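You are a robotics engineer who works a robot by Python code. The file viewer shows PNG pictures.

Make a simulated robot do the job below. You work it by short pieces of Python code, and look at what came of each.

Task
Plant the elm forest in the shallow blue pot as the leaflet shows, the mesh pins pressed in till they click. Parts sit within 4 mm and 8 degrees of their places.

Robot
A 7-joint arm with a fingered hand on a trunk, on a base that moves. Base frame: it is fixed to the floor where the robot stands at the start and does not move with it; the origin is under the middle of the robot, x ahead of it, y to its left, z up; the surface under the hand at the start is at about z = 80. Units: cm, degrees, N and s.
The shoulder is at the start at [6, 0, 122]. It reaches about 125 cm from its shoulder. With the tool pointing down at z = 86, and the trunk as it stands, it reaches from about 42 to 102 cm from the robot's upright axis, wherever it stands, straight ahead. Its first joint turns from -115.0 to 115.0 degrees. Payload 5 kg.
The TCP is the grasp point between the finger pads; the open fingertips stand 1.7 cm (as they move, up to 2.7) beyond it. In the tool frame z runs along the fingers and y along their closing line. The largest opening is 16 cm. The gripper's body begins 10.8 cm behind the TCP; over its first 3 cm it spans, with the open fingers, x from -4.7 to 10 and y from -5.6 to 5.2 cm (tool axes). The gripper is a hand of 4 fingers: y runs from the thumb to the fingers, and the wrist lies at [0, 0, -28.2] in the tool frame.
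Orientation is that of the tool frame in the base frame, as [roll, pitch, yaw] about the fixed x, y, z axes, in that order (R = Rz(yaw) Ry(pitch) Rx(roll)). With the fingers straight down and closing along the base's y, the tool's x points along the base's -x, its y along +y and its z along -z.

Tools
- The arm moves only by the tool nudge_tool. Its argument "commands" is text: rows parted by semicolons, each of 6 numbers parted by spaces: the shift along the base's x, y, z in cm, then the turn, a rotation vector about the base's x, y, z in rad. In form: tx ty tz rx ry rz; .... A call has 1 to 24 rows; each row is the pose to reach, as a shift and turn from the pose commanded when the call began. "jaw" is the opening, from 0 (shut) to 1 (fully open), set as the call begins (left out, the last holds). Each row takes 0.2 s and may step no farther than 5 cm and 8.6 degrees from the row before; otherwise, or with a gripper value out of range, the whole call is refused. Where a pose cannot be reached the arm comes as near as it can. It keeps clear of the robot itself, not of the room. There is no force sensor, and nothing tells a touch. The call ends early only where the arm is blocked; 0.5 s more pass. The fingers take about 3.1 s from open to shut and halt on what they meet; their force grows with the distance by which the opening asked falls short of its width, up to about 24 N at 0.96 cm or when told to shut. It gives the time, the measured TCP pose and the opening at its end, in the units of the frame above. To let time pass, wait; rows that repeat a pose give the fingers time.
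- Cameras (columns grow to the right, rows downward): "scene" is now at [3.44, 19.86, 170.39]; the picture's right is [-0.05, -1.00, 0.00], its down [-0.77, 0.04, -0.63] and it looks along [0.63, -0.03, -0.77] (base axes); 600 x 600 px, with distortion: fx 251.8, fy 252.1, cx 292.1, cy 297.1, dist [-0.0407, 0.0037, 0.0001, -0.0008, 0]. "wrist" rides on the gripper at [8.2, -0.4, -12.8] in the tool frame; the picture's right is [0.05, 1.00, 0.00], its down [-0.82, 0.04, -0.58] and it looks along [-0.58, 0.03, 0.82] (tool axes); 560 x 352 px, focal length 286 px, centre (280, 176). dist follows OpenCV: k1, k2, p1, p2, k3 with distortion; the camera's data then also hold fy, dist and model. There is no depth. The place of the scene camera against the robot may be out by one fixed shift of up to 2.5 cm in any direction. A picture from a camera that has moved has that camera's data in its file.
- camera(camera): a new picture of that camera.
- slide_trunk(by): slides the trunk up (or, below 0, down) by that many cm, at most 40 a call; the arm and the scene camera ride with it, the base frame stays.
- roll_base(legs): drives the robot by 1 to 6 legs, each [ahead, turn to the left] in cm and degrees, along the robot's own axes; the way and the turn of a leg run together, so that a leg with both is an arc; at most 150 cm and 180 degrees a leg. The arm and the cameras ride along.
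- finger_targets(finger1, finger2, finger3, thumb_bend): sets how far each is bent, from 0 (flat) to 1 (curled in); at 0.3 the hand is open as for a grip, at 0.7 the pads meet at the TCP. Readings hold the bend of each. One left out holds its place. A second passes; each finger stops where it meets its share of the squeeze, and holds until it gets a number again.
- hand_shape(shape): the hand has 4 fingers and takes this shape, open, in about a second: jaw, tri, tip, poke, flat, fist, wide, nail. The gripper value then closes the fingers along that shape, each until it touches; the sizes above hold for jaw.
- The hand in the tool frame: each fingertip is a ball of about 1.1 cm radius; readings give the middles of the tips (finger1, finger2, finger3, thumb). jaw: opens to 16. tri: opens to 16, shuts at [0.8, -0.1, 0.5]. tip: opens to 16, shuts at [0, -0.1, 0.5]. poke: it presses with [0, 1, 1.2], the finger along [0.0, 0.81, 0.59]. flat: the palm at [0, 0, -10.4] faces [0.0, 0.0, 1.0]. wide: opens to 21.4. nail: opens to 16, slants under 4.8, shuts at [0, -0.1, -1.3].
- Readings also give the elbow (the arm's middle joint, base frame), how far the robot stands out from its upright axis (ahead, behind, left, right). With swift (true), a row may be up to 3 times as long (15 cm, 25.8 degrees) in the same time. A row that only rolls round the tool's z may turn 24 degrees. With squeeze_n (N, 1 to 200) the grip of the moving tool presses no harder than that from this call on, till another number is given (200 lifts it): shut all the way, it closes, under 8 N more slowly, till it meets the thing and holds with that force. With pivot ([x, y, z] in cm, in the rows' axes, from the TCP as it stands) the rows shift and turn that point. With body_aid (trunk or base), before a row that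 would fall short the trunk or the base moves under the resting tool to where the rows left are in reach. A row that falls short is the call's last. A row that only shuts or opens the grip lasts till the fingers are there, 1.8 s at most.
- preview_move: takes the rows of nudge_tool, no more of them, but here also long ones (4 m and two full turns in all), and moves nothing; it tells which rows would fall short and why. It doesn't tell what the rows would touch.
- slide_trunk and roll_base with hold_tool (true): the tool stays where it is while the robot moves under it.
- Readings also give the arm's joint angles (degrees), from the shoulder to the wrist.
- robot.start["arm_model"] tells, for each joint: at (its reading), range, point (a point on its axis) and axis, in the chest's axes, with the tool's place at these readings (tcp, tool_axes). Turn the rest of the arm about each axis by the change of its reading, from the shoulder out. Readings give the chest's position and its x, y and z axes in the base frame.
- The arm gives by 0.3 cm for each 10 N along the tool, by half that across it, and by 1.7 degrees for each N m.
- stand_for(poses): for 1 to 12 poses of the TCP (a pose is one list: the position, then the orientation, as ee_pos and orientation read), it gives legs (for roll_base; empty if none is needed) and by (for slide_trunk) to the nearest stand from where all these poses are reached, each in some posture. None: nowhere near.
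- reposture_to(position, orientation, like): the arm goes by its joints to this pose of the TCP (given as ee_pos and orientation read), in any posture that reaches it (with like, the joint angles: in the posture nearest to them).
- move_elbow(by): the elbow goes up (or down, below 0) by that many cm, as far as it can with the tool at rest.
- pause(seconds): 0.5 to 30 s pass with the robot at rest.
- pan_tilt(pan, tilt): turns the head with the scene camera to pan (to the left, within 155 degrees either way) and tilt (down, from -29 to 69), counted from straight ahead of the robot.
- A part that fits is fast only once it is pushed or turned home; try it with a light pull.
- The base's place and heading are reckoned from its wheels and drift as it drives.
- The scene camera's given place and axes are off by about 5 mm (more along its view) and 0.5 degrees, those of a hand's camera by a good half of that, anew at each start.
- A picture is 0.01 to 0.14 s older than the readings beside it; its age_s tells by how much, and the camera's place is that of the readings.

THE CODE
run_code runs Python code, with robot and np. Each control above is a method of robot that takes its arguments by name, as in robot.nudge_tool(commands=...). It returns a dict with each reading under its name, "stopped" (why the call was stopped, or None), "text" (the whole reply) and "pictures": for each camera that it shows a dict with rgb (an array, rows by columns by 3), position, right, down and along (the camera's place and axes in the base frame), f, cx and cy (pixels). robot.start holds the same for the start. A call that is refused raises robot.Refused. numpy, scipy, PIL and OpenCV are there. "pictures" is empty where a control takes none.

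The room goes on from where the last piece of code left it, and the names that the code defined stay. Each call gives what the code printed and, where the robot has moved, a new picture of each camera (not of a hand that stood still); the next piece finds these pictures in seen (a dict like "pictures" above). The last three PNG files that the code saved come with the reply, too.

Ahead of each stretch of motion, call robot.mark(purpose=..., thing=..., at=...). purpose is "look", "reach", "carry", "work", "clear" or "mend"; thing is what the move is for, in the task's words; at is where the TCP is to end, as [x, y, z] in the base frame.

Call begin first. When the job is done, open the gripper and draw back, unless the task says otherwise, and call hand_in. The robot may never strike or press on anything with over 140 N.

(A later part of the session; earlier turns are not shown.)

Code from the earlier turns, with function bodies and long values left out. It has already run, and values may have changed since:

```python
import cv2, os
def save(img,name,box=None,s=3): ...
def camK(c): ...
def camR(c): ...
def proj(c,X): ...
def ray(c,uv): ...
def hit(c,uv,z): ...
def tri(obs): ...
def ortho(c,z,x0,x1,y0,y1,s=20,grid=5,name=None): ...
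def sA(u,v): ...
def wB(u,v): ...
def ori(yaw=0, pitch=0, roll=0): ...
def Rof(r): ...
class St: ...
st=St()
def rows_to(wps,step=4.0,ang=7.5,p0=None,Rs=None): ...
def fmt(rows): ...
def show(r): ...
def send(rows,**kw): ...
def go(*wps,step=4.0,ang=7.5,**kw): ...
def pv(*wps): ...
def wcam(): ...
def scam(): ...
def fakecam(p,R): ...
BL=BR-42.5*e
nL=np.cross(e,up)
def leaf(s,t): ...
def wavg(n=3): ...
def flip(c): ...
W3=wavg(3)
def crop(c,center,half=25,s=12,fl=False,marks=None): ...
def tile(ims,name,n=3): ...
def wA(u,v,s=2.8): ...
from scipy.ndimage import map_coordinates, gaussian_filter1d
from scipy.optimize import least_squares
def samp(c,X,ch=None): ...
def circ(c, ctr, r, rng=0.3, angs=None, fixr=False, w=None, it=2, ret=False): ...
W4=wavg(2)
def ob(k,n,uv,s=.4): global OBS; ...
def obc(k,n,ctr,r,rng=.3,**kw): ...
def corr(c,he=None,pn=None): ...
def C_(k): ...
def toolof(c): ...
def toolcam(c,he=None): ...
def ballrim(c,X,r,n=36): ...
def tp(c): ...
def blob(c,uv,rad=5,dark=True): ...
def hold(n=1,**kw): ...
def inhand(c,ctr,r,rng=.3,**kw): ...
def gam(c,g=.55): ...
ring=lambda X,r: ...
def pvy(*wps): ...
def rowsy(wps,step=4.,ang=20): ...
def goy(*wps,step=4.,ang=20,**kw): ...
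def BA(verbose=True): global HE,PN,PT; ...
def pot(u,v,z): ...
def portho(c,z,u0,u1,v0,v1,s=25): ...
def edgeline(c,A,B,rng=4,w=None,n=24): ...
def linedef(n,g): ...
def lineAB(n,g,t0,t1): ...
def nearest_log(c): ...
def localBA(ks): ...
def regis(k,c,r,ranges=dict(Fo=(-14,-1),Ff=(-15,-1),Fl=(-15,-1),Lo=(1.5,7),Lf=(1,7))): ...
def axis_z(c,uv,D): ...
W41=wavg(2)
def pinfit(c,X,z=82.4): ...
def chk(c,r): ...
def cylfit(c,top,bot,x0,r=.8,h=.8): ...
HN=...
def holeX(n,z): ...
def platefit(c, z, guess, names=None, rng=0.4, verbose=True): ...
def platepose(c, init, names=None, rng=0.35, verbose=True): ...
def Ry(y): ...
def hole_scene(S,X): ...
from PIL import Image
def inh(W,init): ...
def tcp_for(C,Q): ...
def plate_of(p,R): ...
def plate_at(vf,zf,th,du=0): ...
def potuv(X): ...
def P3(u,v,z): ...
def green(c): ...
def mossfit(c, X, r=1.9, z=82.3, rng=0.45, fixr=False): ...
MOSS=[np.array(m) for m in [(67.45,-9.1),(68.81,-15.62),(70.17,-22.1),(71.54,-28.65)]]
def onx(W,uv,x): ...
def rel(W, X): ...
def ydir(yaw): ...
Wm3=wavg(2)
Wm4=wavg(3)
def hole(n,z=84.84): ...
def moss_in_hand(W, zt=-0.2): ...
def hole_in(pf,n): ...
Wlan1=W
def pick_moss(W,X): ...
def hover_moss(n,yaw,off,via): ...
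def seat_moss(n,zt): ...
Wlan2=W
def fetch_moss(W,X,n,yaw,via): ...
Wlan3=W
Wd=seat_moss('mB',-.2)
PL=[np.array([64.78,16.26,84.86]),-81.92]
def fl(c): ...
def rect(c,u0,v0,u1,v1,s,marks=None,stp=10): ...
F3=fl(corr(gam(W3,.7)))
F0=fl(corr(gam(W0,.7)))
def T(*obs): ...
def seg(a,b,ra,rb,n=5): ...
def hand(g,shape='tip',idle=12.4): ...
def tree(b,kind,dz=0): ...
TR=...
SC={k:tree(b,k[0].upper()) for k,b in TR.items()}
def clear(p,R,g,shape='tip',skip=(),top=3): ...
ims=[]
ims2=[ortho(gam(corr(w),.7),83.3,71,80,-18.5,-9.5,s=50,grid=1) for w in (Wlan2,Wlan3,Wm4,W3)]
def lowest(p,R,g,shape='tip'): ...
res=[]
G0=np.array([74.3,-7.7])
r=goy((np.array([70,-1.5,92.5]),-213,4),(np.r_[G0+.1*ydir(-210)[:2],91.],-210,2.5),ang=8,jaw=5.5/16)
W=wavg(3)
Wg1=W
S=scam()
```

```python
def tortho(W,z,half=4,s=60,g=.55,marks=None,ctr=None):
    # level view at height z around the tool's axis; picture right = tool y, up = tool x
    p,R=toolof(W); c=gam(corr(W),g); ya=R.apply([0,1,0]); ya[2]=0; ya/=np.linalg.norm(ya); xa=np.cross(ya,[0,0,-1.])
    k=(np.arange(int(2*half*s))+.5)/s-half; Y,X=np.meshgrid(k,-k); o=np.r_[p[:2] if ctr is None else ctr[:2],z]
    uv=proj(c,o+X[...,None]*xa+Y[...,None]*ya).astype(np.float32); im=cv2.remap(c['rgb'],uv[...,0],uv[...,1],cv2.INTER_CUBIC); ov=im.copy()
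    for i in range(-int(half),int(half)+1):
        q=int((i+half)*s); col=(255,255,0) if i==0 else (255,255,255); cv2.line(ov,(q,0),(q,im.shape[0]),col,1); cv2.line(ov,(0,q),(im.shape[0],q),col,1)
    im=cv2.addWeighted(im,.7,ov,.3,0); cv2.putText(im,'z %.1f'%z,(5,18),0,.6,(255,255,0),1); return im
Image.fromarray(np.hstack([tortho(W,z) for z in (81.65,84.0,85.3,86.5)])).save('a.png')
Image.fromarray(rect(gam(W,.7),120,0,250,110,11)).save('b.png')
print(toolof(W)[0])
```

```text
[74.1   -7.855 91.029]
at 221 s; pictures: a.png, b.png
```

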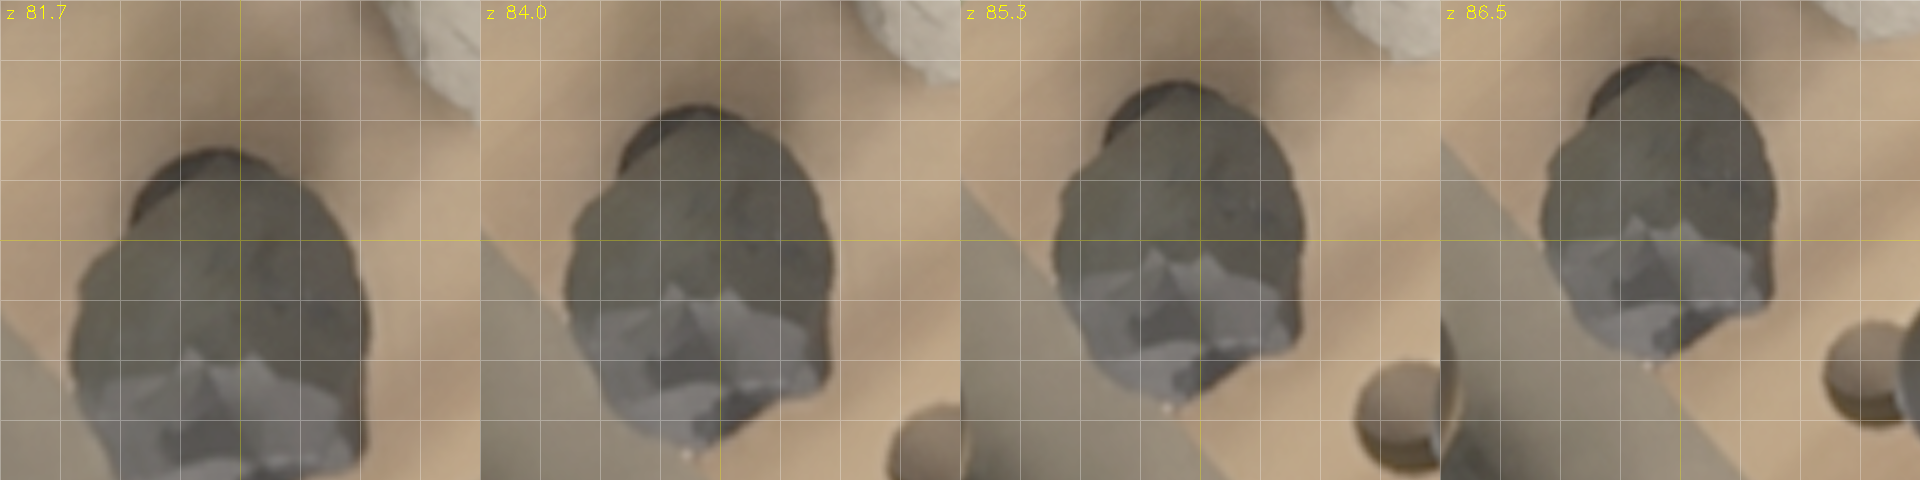

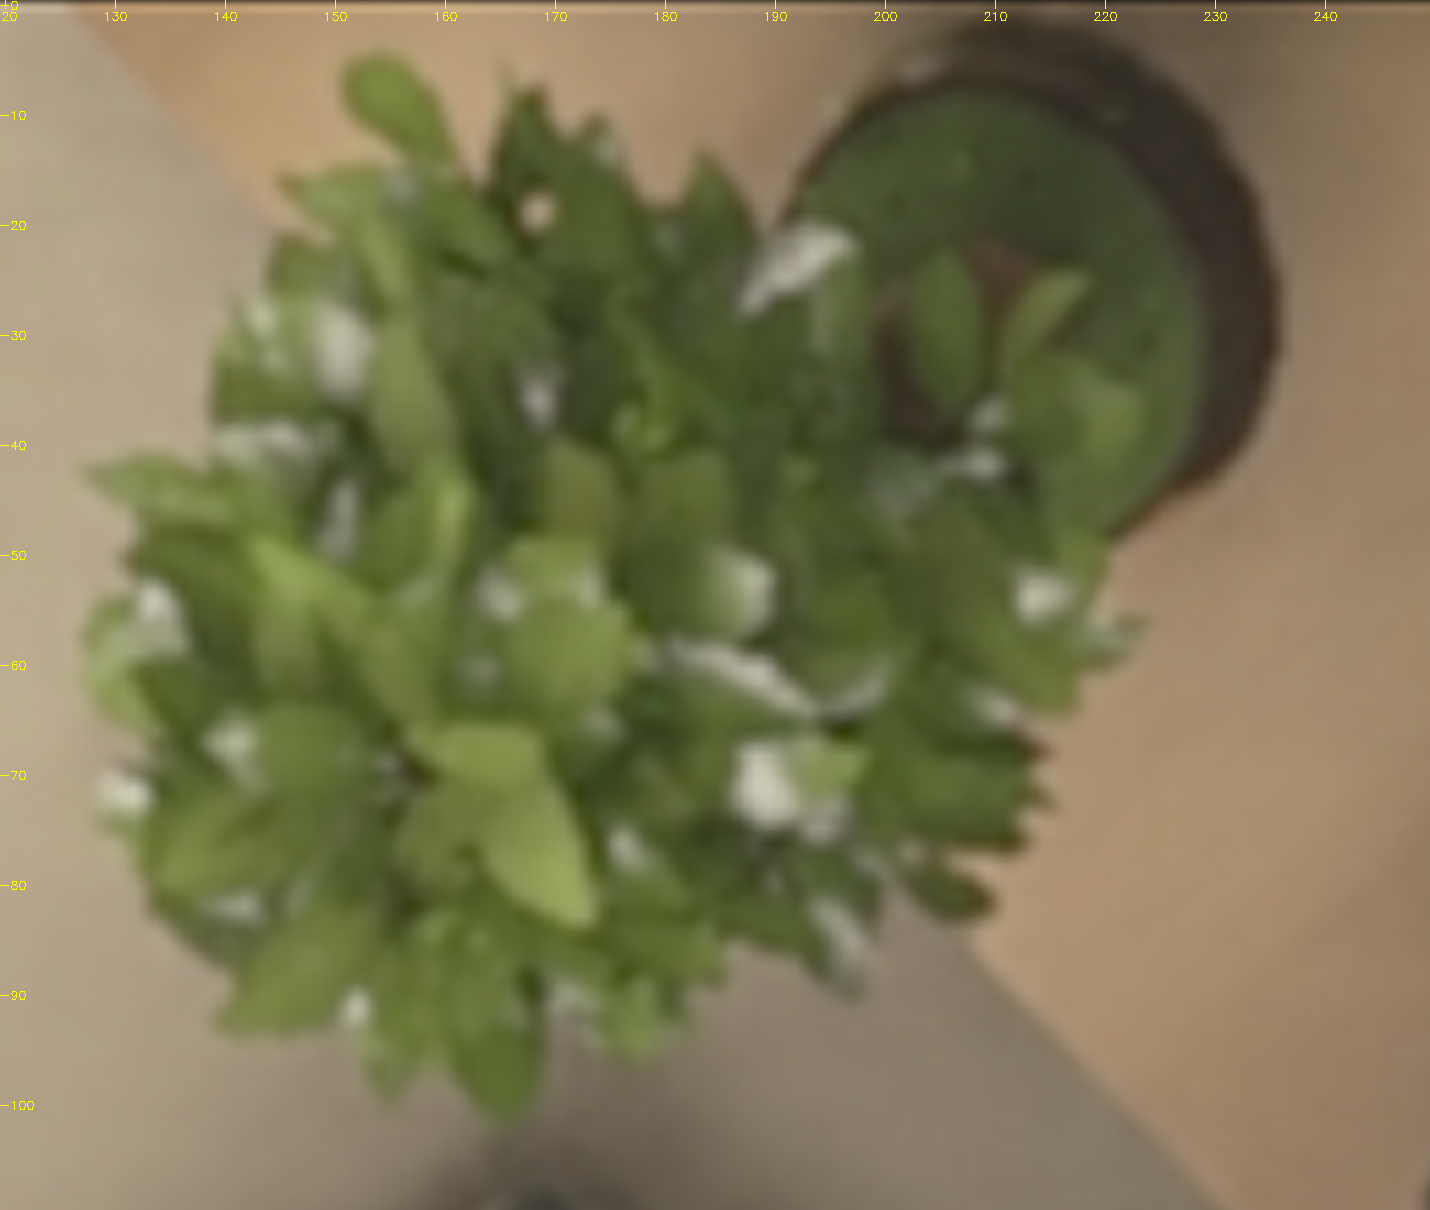

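```python
def xdir(yaw): return -np.array([np.cos(np.radians(yaw)),np.sin(np.radians(yaw)),0])
tgt=st.p-.24*ydir(st.yaw)+.0*xdir(st.yaw); tgt[2]=85.8
r=goy((tgt+[0,0,2.5],st.yaw,2),(tgt,st.yaw,1.3),ang=8); print(r['fingertips'])
Wg2=wavg(3)
r=hold(1,jaw=0,squeeze_n=8); print(r['fingertips'])
Wg3=wavg(3)
Image.fromarray(np.hstack([crop(gam(Wg2),(280,155),80,5),crop(gam(Wg3),(280,155),80,5)])).save('a.png')
Image.fromarray(np.hstack([tortho(Wg2,81.65),tortho(Wg3,81.65),tortho(Wg3,85.3)])).save('b.png')
```

```text
t 222.3 pos [74.48, -7.68, 85.91] err [ 0.11 -0.1   0.11] rot err [ 0.2 -0.1 -0.3] gap 5.7 bend [0.05, 0.56, 0.02, 0.56] stopped None
[[2.95, 11.91, -1.01], [0.02, 3.8, 0.61], [-2.99, 12.37, -1.38], [-0.05, -4.12, 0.33]]
t 224.0 pos [74.48, -7.68, 85.92] err [ 0.11 -0.1   0.12] rot err [ 0.1 -0.2 -0.3] gap 3.81 bend [0.11, 0.61, 0.12, 0.61] stopped None
[[2.95, 11.37, -0.49], [0.01, 2.85, 0.55], [-2.97, 11.23, -0.43], [0.03, -3.21, 0.38]]
at 224 s; pictures: scene, wrist, a.png, b.png
```

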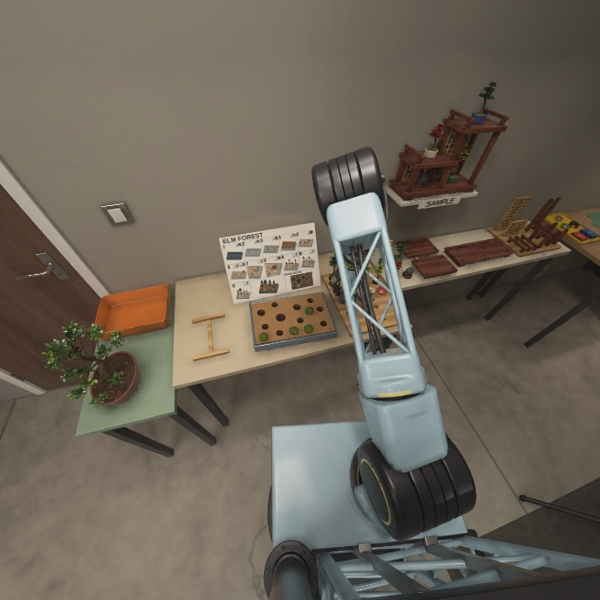

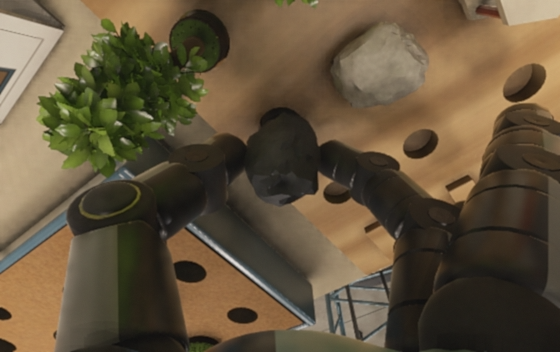

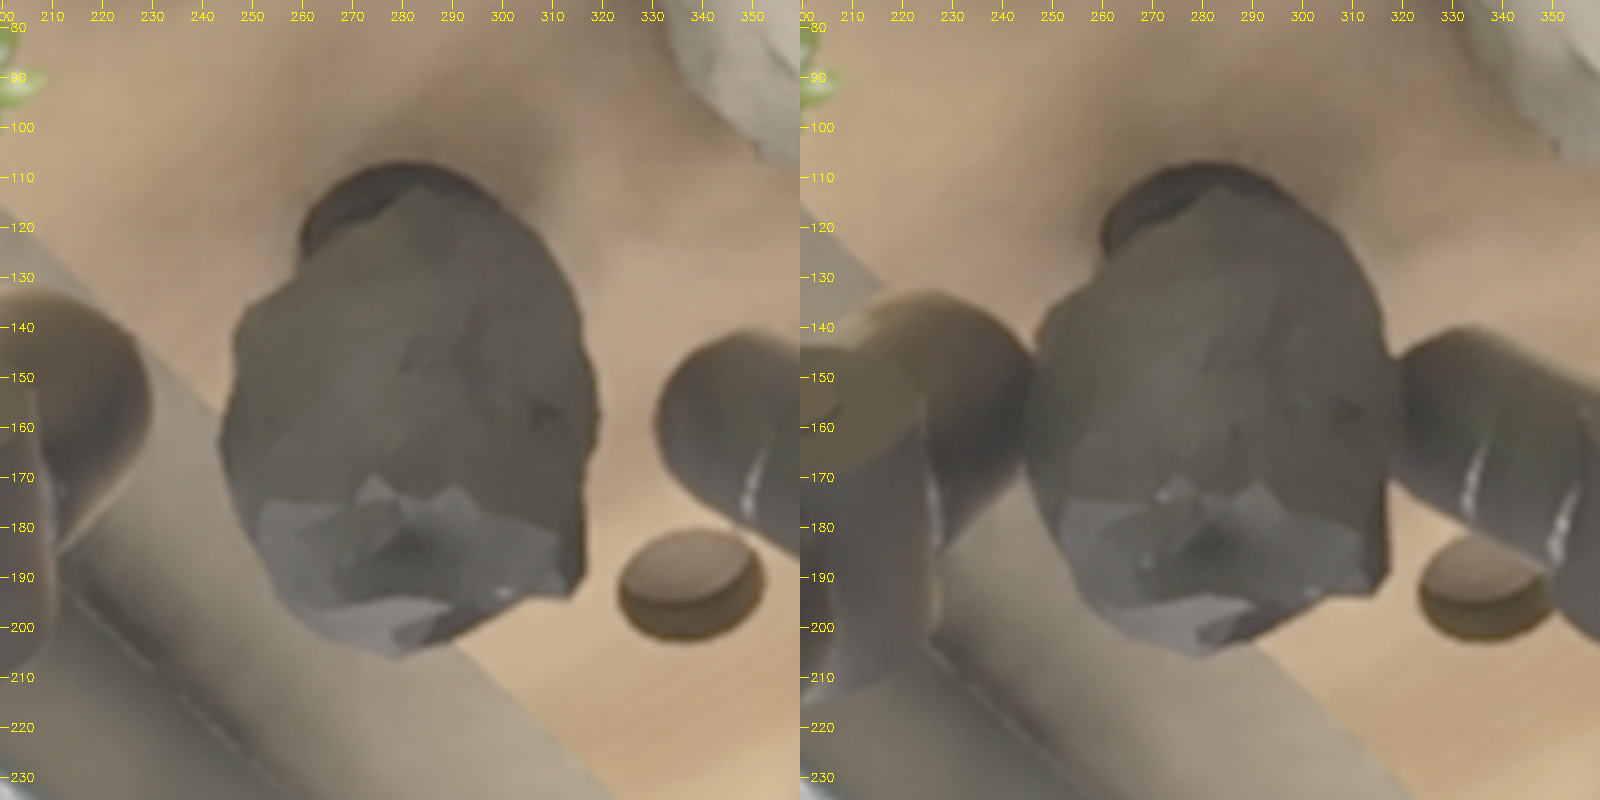

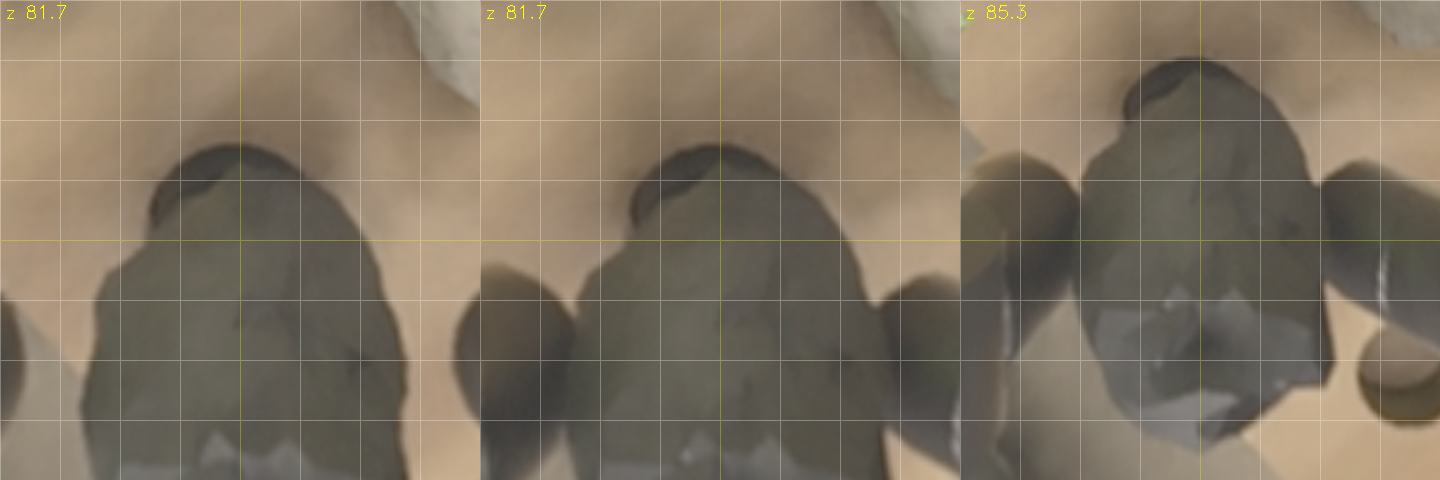

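```python
h=hole('gr'); robot.mark(purpose='carry',thing='grey stone',at=[*h[:2].round(1),88.4])
pz=st.p.copy()
r=goy((pz+[0,0,2],st.yaw,.7),(pz+[-.4,.3,5.5],st.yaw,2),ang=8); print(r['fingertips'])
Wg4=wavg(3); assert r['finger_gap']>3.3
r=goy((np.array([71.5,-2.5,92.8]),-212,3),(np.r_[(h+.1*ydir(-214.4))[:2],92.8],-214.4,2.5),ang=8); print(r['fingertips'])
W=wavg(3); Wg5=W
pf=platefit(corr(W),84.86,PL)
print('tray hole',circ(corr(Wg4),[*G0,81.65],1.5,.3,angs=np.arange(-120,60,5)))
Image.fromarray(np.hstack([crop(gam(w),(280,145),80,4) for w in (Wg3,Wg4,Wg5)])).save('a.png')
```

```text
t 225.6 pos [74.21, -7.37, 91.38] err [ 0.24 -0.09  0.08] rot err [ 0.1 -0.2 -0.3] gap 3.76 bend [0.26, 0.61, 0.27, 0.61] stopped None
[[3.07, 9.54, 0.42], [0.01, 2.85, 0.55], [-2.93, 9.41, 0.41], [0.03, -3.21, 0.38]]
t 227.0 pos [68.16, 3.66, 92.99] err [ 0.05 -0.09  0.19] rot err [-0.1 -0.  -0.1] gap 3.76 bend [0.26, 0.61, 0.27, 0.61] stopped None
[[3.07, 9.54, 0.42], [0.01, 2.85, 0.55], [-2.93, 9.41, 0.41], [0.03, -3.21, 0.38]]
['S1', 'wr', 'gr', 'S2', 'M2', 'S4'] at given z [64.748 16.284] yaw -82.2 scale 0.9995 -> z 84.85 [64.742 16.292] res 0.033
tray hole (array([74.467, -7.61 , 81.65 ]), np.float64(1.5160641021506676), np.float64(0.002659976207730841))
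at 227 s; pictures: scene, wrist, a.png
```

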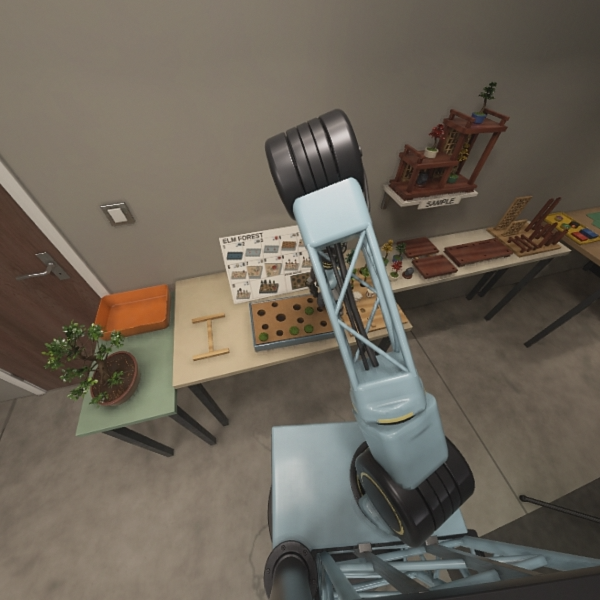

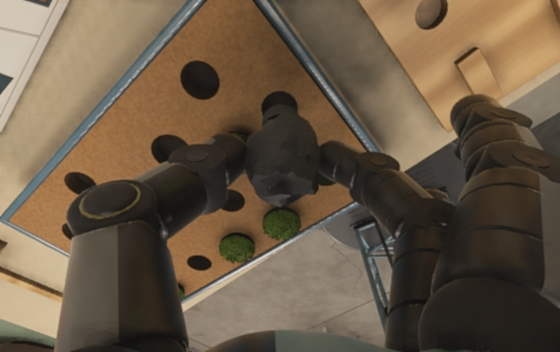

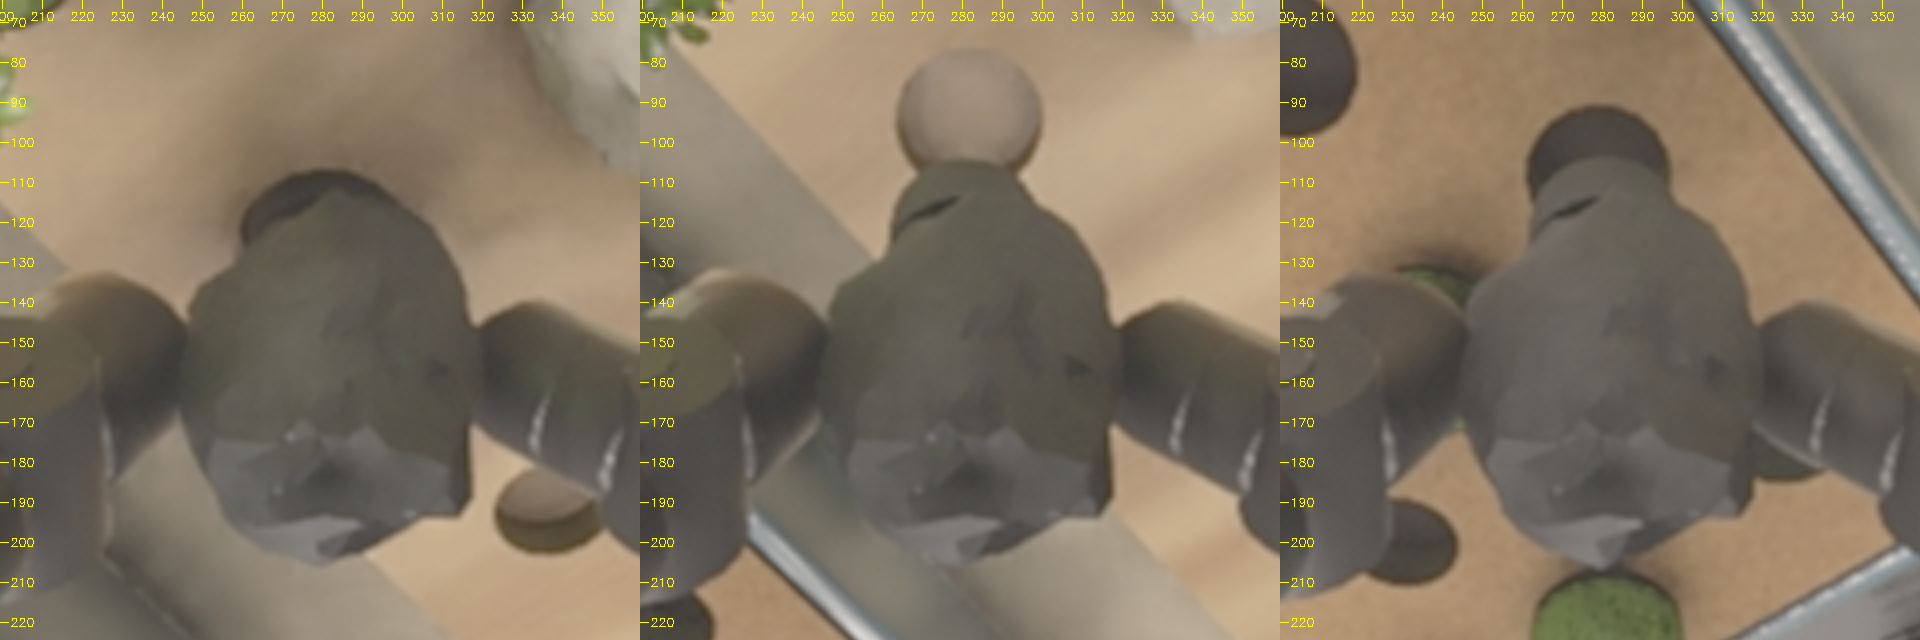

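```python
c=corr(Wg3); hh=circ(c,[*MOSS[0],81.65],1.165,.25)
def depth(c,ctr,r,z0,rng=(.4,2.4)):
    v=ctr[:2]-c['position'][:2]; a0=np.arctan2(v[1],v[0]); A=a0+np.radians(np.arange(-35,36,5)); ds=np.arange(rng[0],rng[1],.02)
    X=np.stack([np.c_[ctr[0]+r*np.cos(A),ctr[1]+r*np.sin(A),0*A+z0-d] for d in ds]); I=samp(c,X).mean((1,2)); g=gaussian_filter1d(I,2,order=1,mode='nearest'); k=np.abs(g).argmax(); return ds[k].round(2),g[k].round(2)
print(hh,depth(c,hh[0],hh[1],81.65))
c=corr(Wg1); 
for i in range(3):
    hh=circ(c,[*MOSS[i],81.65],1.165,.25); print(hh,depth(c,hh[0],hh[1],81.65))
for w in (Wg5,Wd):
    c=corr(w)
    for n in ('S2','S4','M2','wr','S3'):
        try:
            hh=circ(c,hole(n),HN[n][2]*.965,.3,w=[1,.5,0]); print(n,hh[1].round(2),hh[2].round(3),depth(c,hh[0],hh[1],84.86))
        except Exception as e: pass
def peg_in_hand(W,zt,r,ang=(-65,66),x0=(0,-.1),fixr=True,w=None,rng=.35):
    p,R=toolof(W); c=corr(W); X=p+R.apply([*x0,zt]); xa=R.apply([1,0,0]); ya=R.apply([0,1,0])
    for it in range(3):
        A=np.radians(np.arange(ang[0],ang[1],4)); D=np.cos(A)[:,None]*xa+np.sin(A)[:,None]*ya; rs=r+np.linspace(-rng,rng,41)
        XX=X+D[:,None]*rs[None,:,None]; G=gaussian_filter1d(samp(c,XX),1.5,axis=1,order=1,mode='nearest'); g=np.linalg.norm(G,axis=2) if w is None else G@np.array(w,float)
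        k=g[:,2:-2].argmax(1)+2; E=R.inv().apply(XX[np.arange(len(A)),k]-p)
        s=least_squares(lambda q:np.hypot(E[:,0]-q[0],E[:,1]-q[1])-(r if fixr else q[2]),[*x0,r],loss='soft_l1',f_scale=.02); X=p+R.apply([*s.x[:2],zt])
        if not fixr: r=s.x[2]
    print('peg in tool',s.x.round(2),'res',np.median(np.abs(s.fun)).round(3)); return X-p
peg_in_hand(Wg4,5.1,1.25,fixr=False,rng=.25); peg_in_hand(Wg4,5.1,1.25,rng=.25)
Image.fromarray(np.hstack([tortho(Wg4,toolof(Wg4)[0][2]-5.1,3,100),tortho(Wg5,toolof(Wg5)[0][2]-5.1,3,100),tortho(Wg5,84.86,3,100)])).save('a.png')
```

```text
(array([67.634, -9.143, 81.65 ]), np.float64(1.152430960994415), np.float64(0.006461041561394376)) (np.float64(1.1), np.float64(2.24))
(array([67.462, -8.973, 81.65 ]), np.float64(1.1533345985660242), np.float64(0.0026428482694140776)) (np.float64(1.1), np.float64(0.93))
(array([ 68.849, -15.532,  81.65 ]), np.float64(1.1612225252050687), np.float64(0.0018614649813978312)) (np.float64(1.06), np.float64(2.47))
(array([ 70.204, -21.996,  81.65 ]), np.float64(1.165484726684426), np.float64(0.003831569514232802)) (np.float64(1.1), np.float64(2.81))
S2 1.41 0.002 (np.float64(0.44), np.float64(0.16))
S4 1.4 0.001 (np.float64(1.76), np.float64(0.21))
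M2 1.7 0.001 (np.float64(0.94), np.float64(-0.93))
wr 1.37 0.014 (np.float64(2.02), np.float64(4.01))
S3 1.37 0.118 (np.float64(2.26), np.float64(-0.09))
S2 1.43 0.132 (np.float64(0.68), np.float64(-0.0))
S4 1.25 0.109 (np.float64(0.82), np.float64(-4.88))
M2 1.68 0.118 (np.float64(0.52), np.float64(0.18))
wr 1.43 0.002 (np.float64(1.78), np.float64(0.26))
S3 1.43 0.001 (np.float64(1.78), np.float64(0.22))
peg in tool [ 0.11 -0.08  1.3 ] res 0.01
peg in tool [ 0.16 -0.08  1.25] res 0.015
at 227 s; pictures: a.png
```

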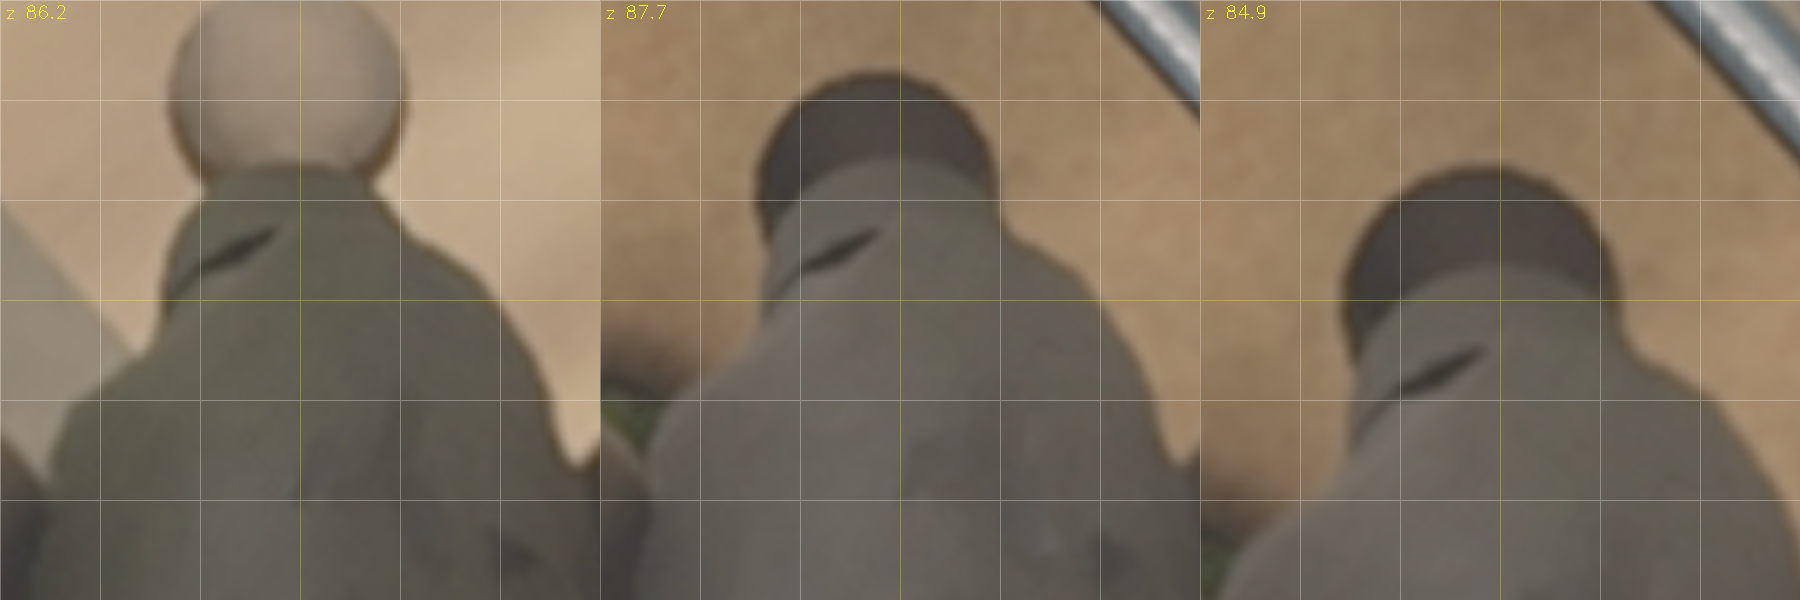

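```python
def offset(W,n,pegt):
    # pegt = peg's lower end in the tool frame; returns hole minus peg in base axes
    pf=platefit(corr(W),84.86,PL); p,R=toolof(W); d=hole_in(pf,n)-(p+R.apply(pegt))
    print('hole - peg',d.round(2),'in tool',R.inv().apply(d).round(2)); return d
pegt=toolof(Wg4)[1].inv().apply(peg_in_hand(Wg4,5.33,1.3,rng=.25))
d=offset(Wg5,'gr',pegt)
r=goy((st.p+d+[0,0,.35],st.yaw,1.3),ang=8)
W=wavg(3); d=offset(W,'gr',pegt)
Image.fromarray(np.hstack([tortho(W,toolof(W)[0][2]-5.33,3,100),tortho(W,84.86,3,100)])).save('a.png')
```

```text
peg in tool [ 0.02 -0.08  1.3 ] res 0.01
['S1', 'wr', 'gr', 'S2', 'M2', 'S4'] at given z [64.748 16.284] yaw -82.2 scale 0.9995 -> z 84.85 [64.742 16.292] res 0.033
hole - peg [-0.01  0.13 -2.57] in tool [-0.08 -0.11  2.57]
t 227.7 pos [68.25, 3.72, 90.71] err [ 0.15 -0.16  0.13] rot err [0.  0.2 0. ] gap 3.76 bend [0.26, 0.61, 0.27, 0.61] stopped None
['M1', 'S1', 'wr', 'gr', 'S2', 'S4'] at given z [64.691 16.514] yaw -82.11 scale 1.0036 -> z 84.93 [64.729 16.454] res 0.047
hole - peg [ 0.08  0.   -0.29] in tool [ 0.06 -0.05  0.29]
at 228 s; pictures: scene, wrist, a.png
```

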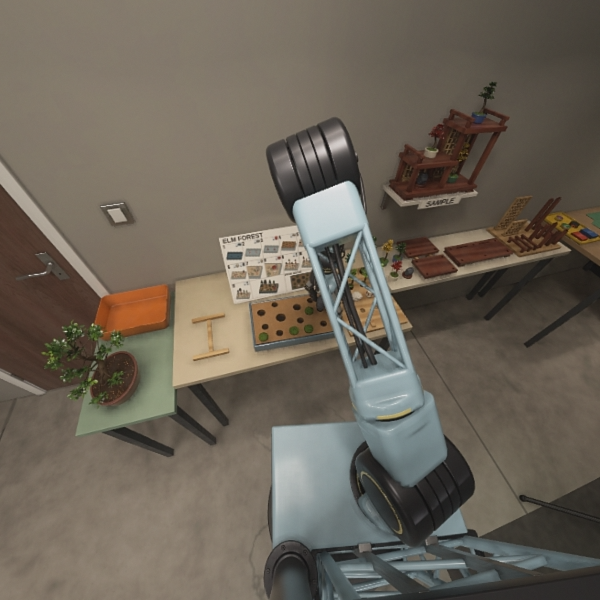

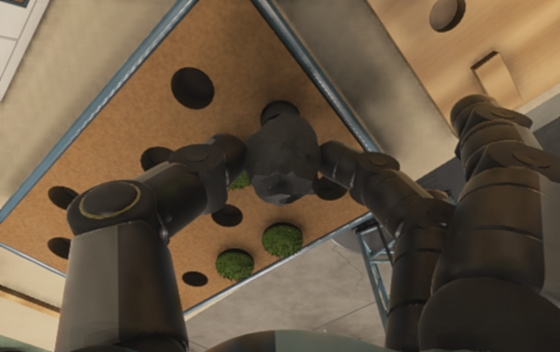

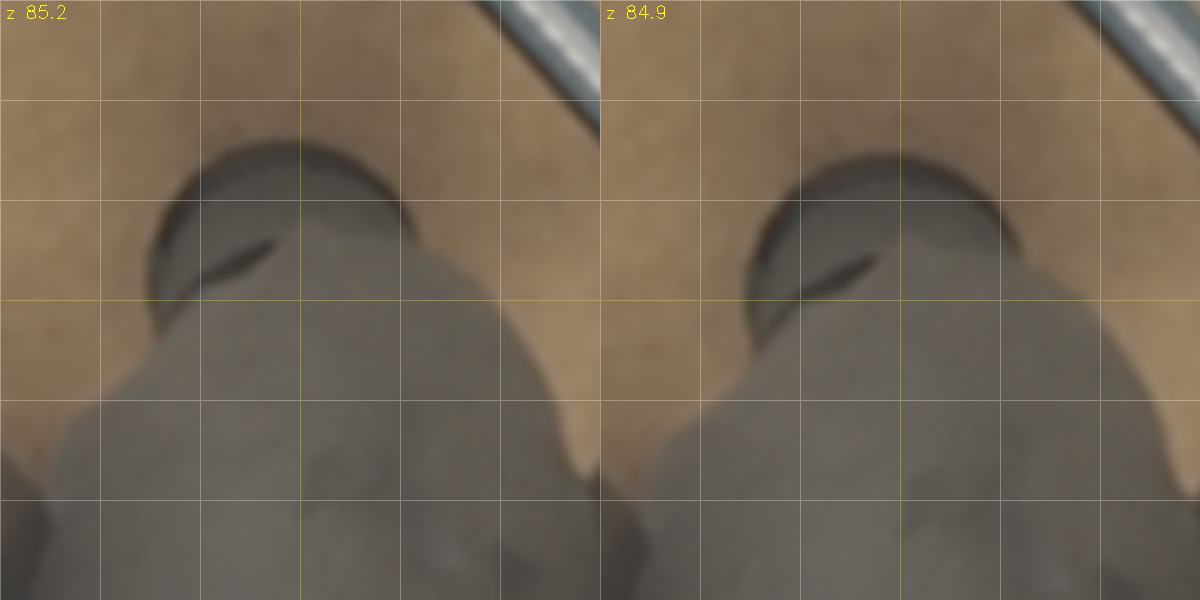

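```python
r=goy((st.p+[.06,.02,-.6],st.yaw,.3),(st.p+[.06,.02,-2.05],st.yaw,.5),ang=8)
W=wavg(3); Wg6=W; d=offset(W,'gr',pegt)
Image.fromarray(np.hstack([crop(gam(w),(280,145),80,5) for w in (Wg5,Wg6)])).save('a.png')
```

```text
t 229.3 pos [68.2, 3.88, 88.61] err [ 0.04 -0.02  0.08] rot err [-0.   0.1  0.1] gap 3.76 bend [0.26, 0.61, 0.27, 0.61] stopped None
['M1', 'S1', 'wr', 'lan', 'S2', 'S4'] at given z [64.625 16.376] yaw -81.98 scale 1.0051 -> z 84.95 [64.679 16.291] res 0.046
hole - peg [-0.02 -0.09  1.72] in tool [ 0.03  0.09 -1.72]
at 229 s; pictures: scene, wrist, a.png
```

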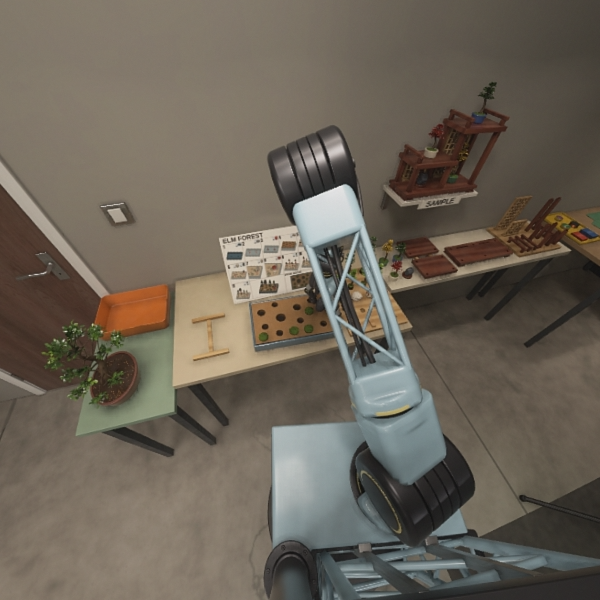

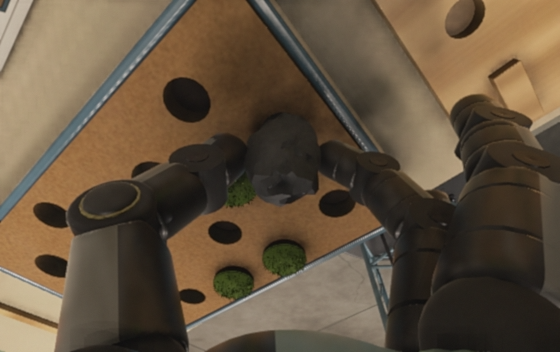

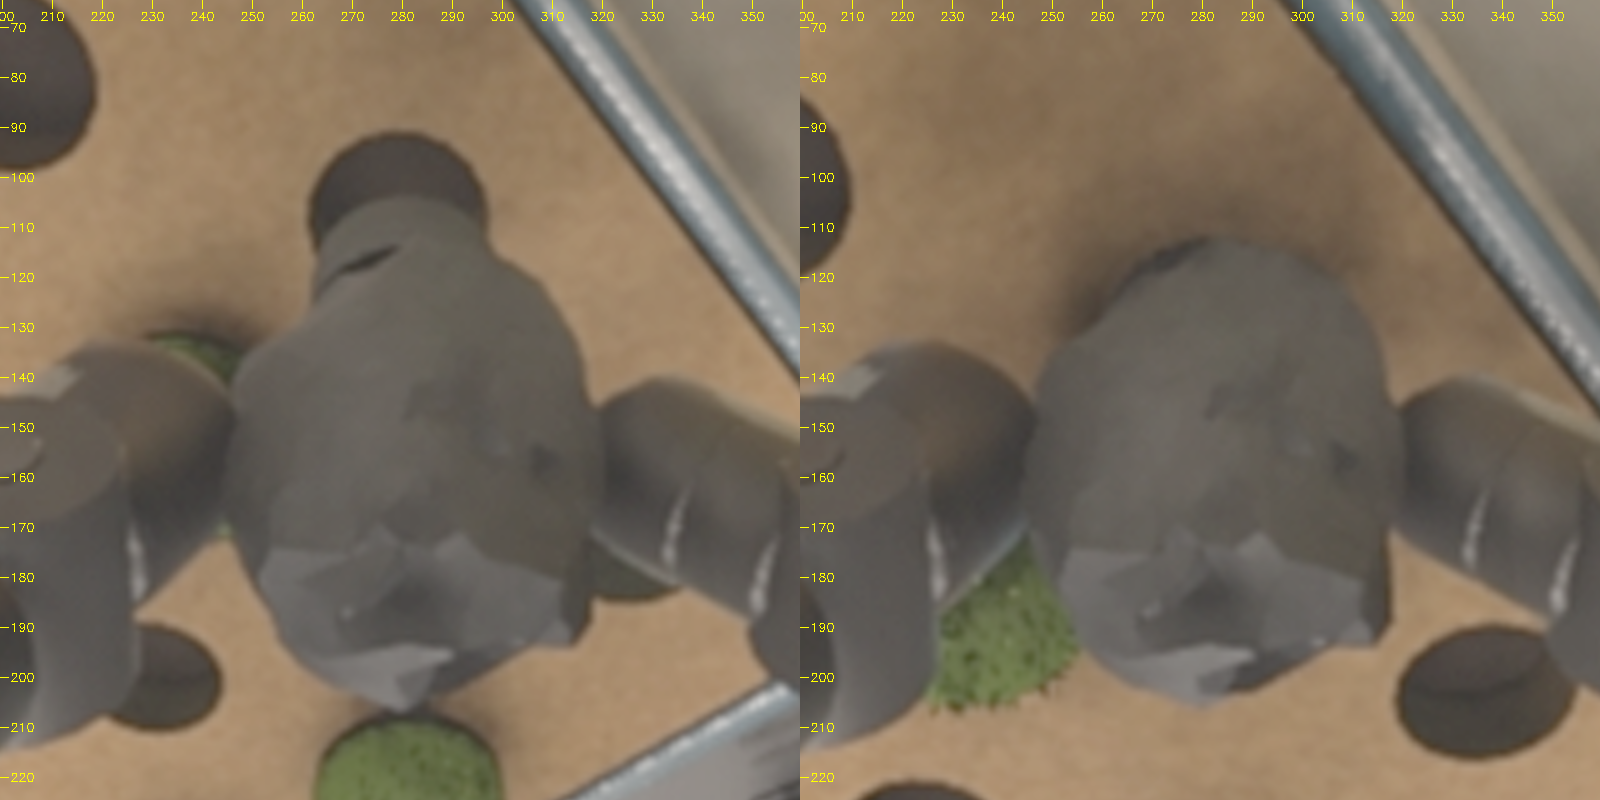

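```python
h=hole('gr'); SC['grey']=np.array(seg((*h[:2],86),(*h[:2],89.3),2.1,1.7,3))
def pathclear(rows,g,shape='tip',skip=()):
    out=[(clear(p,R,g,shape,skip,top=1)[0],i) for i,(p,R) in enumerate(rows)]; return sorted(out)[:3]
Rw=ori(-203,-10); WS=np.array([75.7,-14.1,83.45]); pw=WS-Rw.apply([0,-.1,.5])
wps=[(st.p+[0,0,4.6],st.R,2.3),(np.array([70.5,-4,93]),ori(-209,-4),4),(np.array([74.2,-13,90.5]),Rw,4),(pw+[-.5,.2,4.6],Rw,3)]
rows=rows_to(wps); print(pathclear(rows[2:],5.6)); print(clear(pw,Rw,5.6,skip=('white',)))
robot.mark(purpose='clear',thing='grey stone',at=list(wps[0][0].round(1)))
r=hold(1,jaw=5.6/16,squeeze_n=200); assert r['finger_gap']>5
Wg7=wavg(2)
robot.mark(purpose='reach',thing='white stone',at=list(pw.round(1)))
r=send(rows); st.yaw=-203; print(r['fingertips'])
W=wavg(3); Ww1=W; save(W['rgb'],'w.png',None,2)
Image.fromarray(np.hstack([tortho(W,z,ctr=WS) for z in (82.5,83.4,84.2)])).save('a.png')
```

```text
[((1.6, 'thumb', 'grey'), 0), ((1.7, 'thumb', 's1'), 6), ((2.2, 'thumb', 'grey'), 1)]
[(0.5, 'thumb', 's1'), (0.7, 'f2', 'lant'), (0.7, 'idle', 'lant')]
t 231.0 pos [68.21, 3.87, 88.61] err [ 0.05 -0.03  0.08] rot err [ 0.1  0.1 -0. ] gap 5.54 bend [0.01, 0.56, 0.01, 0.56] stopped None
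t 233.3 pos [75.09, -14.29, 88.48] err [ 0.01 -0.33 -0.06] rot err [ 0.1  0.2 -0.2] gap 5.57 bend [0.02, 0.56, 0.02, 0.56] stopped None
[[3.01, 12.35, -1.27], [-0.04, 3.77, 0.62], [-3.01, 12.2, -1.25], [0.04, -4.05, 0.36]]
at 233 s; pictures: scene, wrist, w.png, a.png
```

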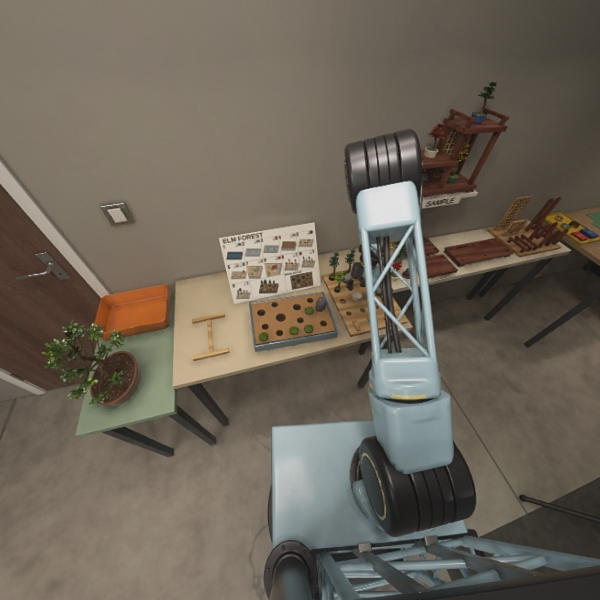

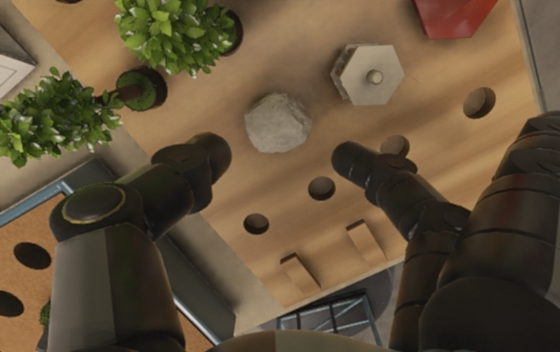

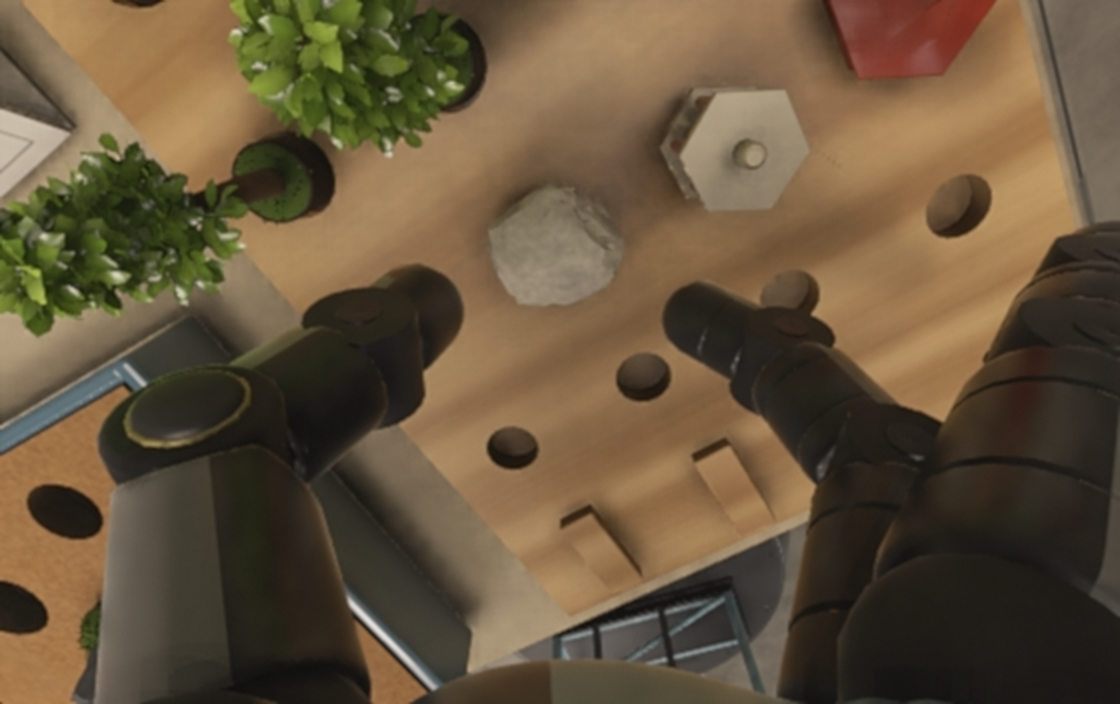

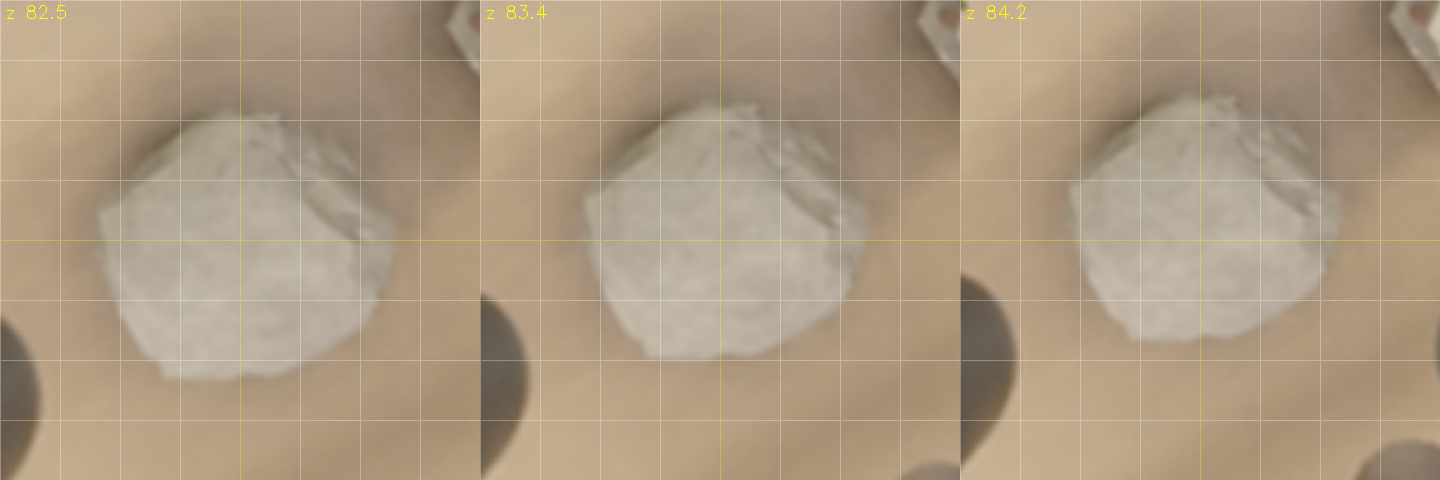

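```python
for nm,c,uvs in (('F3',F3,[(347,127.5),(347,144),(348,160.5)]),('F0',F0,[(431,238)])):
    for uv in uvs:
        d=ray(c,np.array(uv,float))[0]; o=c['position']; t=((WS[:2]-o[:2])@d[:2])/(d[:2]@d[:2]); print(nm,uv,(o+d*t).round(2),np.degrees(np.arcsin(-d[2]/np.linalg.norm(d))).round(0))
def side(W,ctr,half=3.5,s=70,g=.6):
    # upright plane through ctr, square to the camera
    c=gam(corr(W),g); v=np.array(ctr[:2])-c['position'][:2]; v/=np.linalg.norm(v); rt=np.array([v[1],-v[0],0])
    k=(np.arange(int(2*half*s))+.5)/s-half; A,Z=np.meshgrid(k,-k); uv=proj(c,np.array(ctr)+A[...,None]*rt+Z[...,None]*np.array([0,0,1.])).astype(np.float32)
    return cv2.remap(c['rgb'],uv[...,0],uv[...,1],cv2.INTER_CUBIC)
Image.fromarray(np.hstack([crop(gam(W41,.6),(270,322),30,9),crop(gam(W3,.6),(212,207),30,9),crop(gam(Wlan1,.6),(30,95),45,6)])).save('a.png')
Image.fromarray(np.hstack([crop(gam(W41,.6),(215,308),42,8),crop(gam(W4,.6),(35,150),42,8)])).save('b.png')
```

```text
F3 (347, 127.5) [ 75.65 -13.41  86.18] 43.0
F3 (347, 144) [ 75.69 -13.96  83.36] 46.0
F3 (348, 160.5) [ 75.72 -14.72  80.25] 49.0
F0 (431, 238) [ 74.53 -15.06  80.59] 55.0
at 233 s; pictures: a.png, b.png
```

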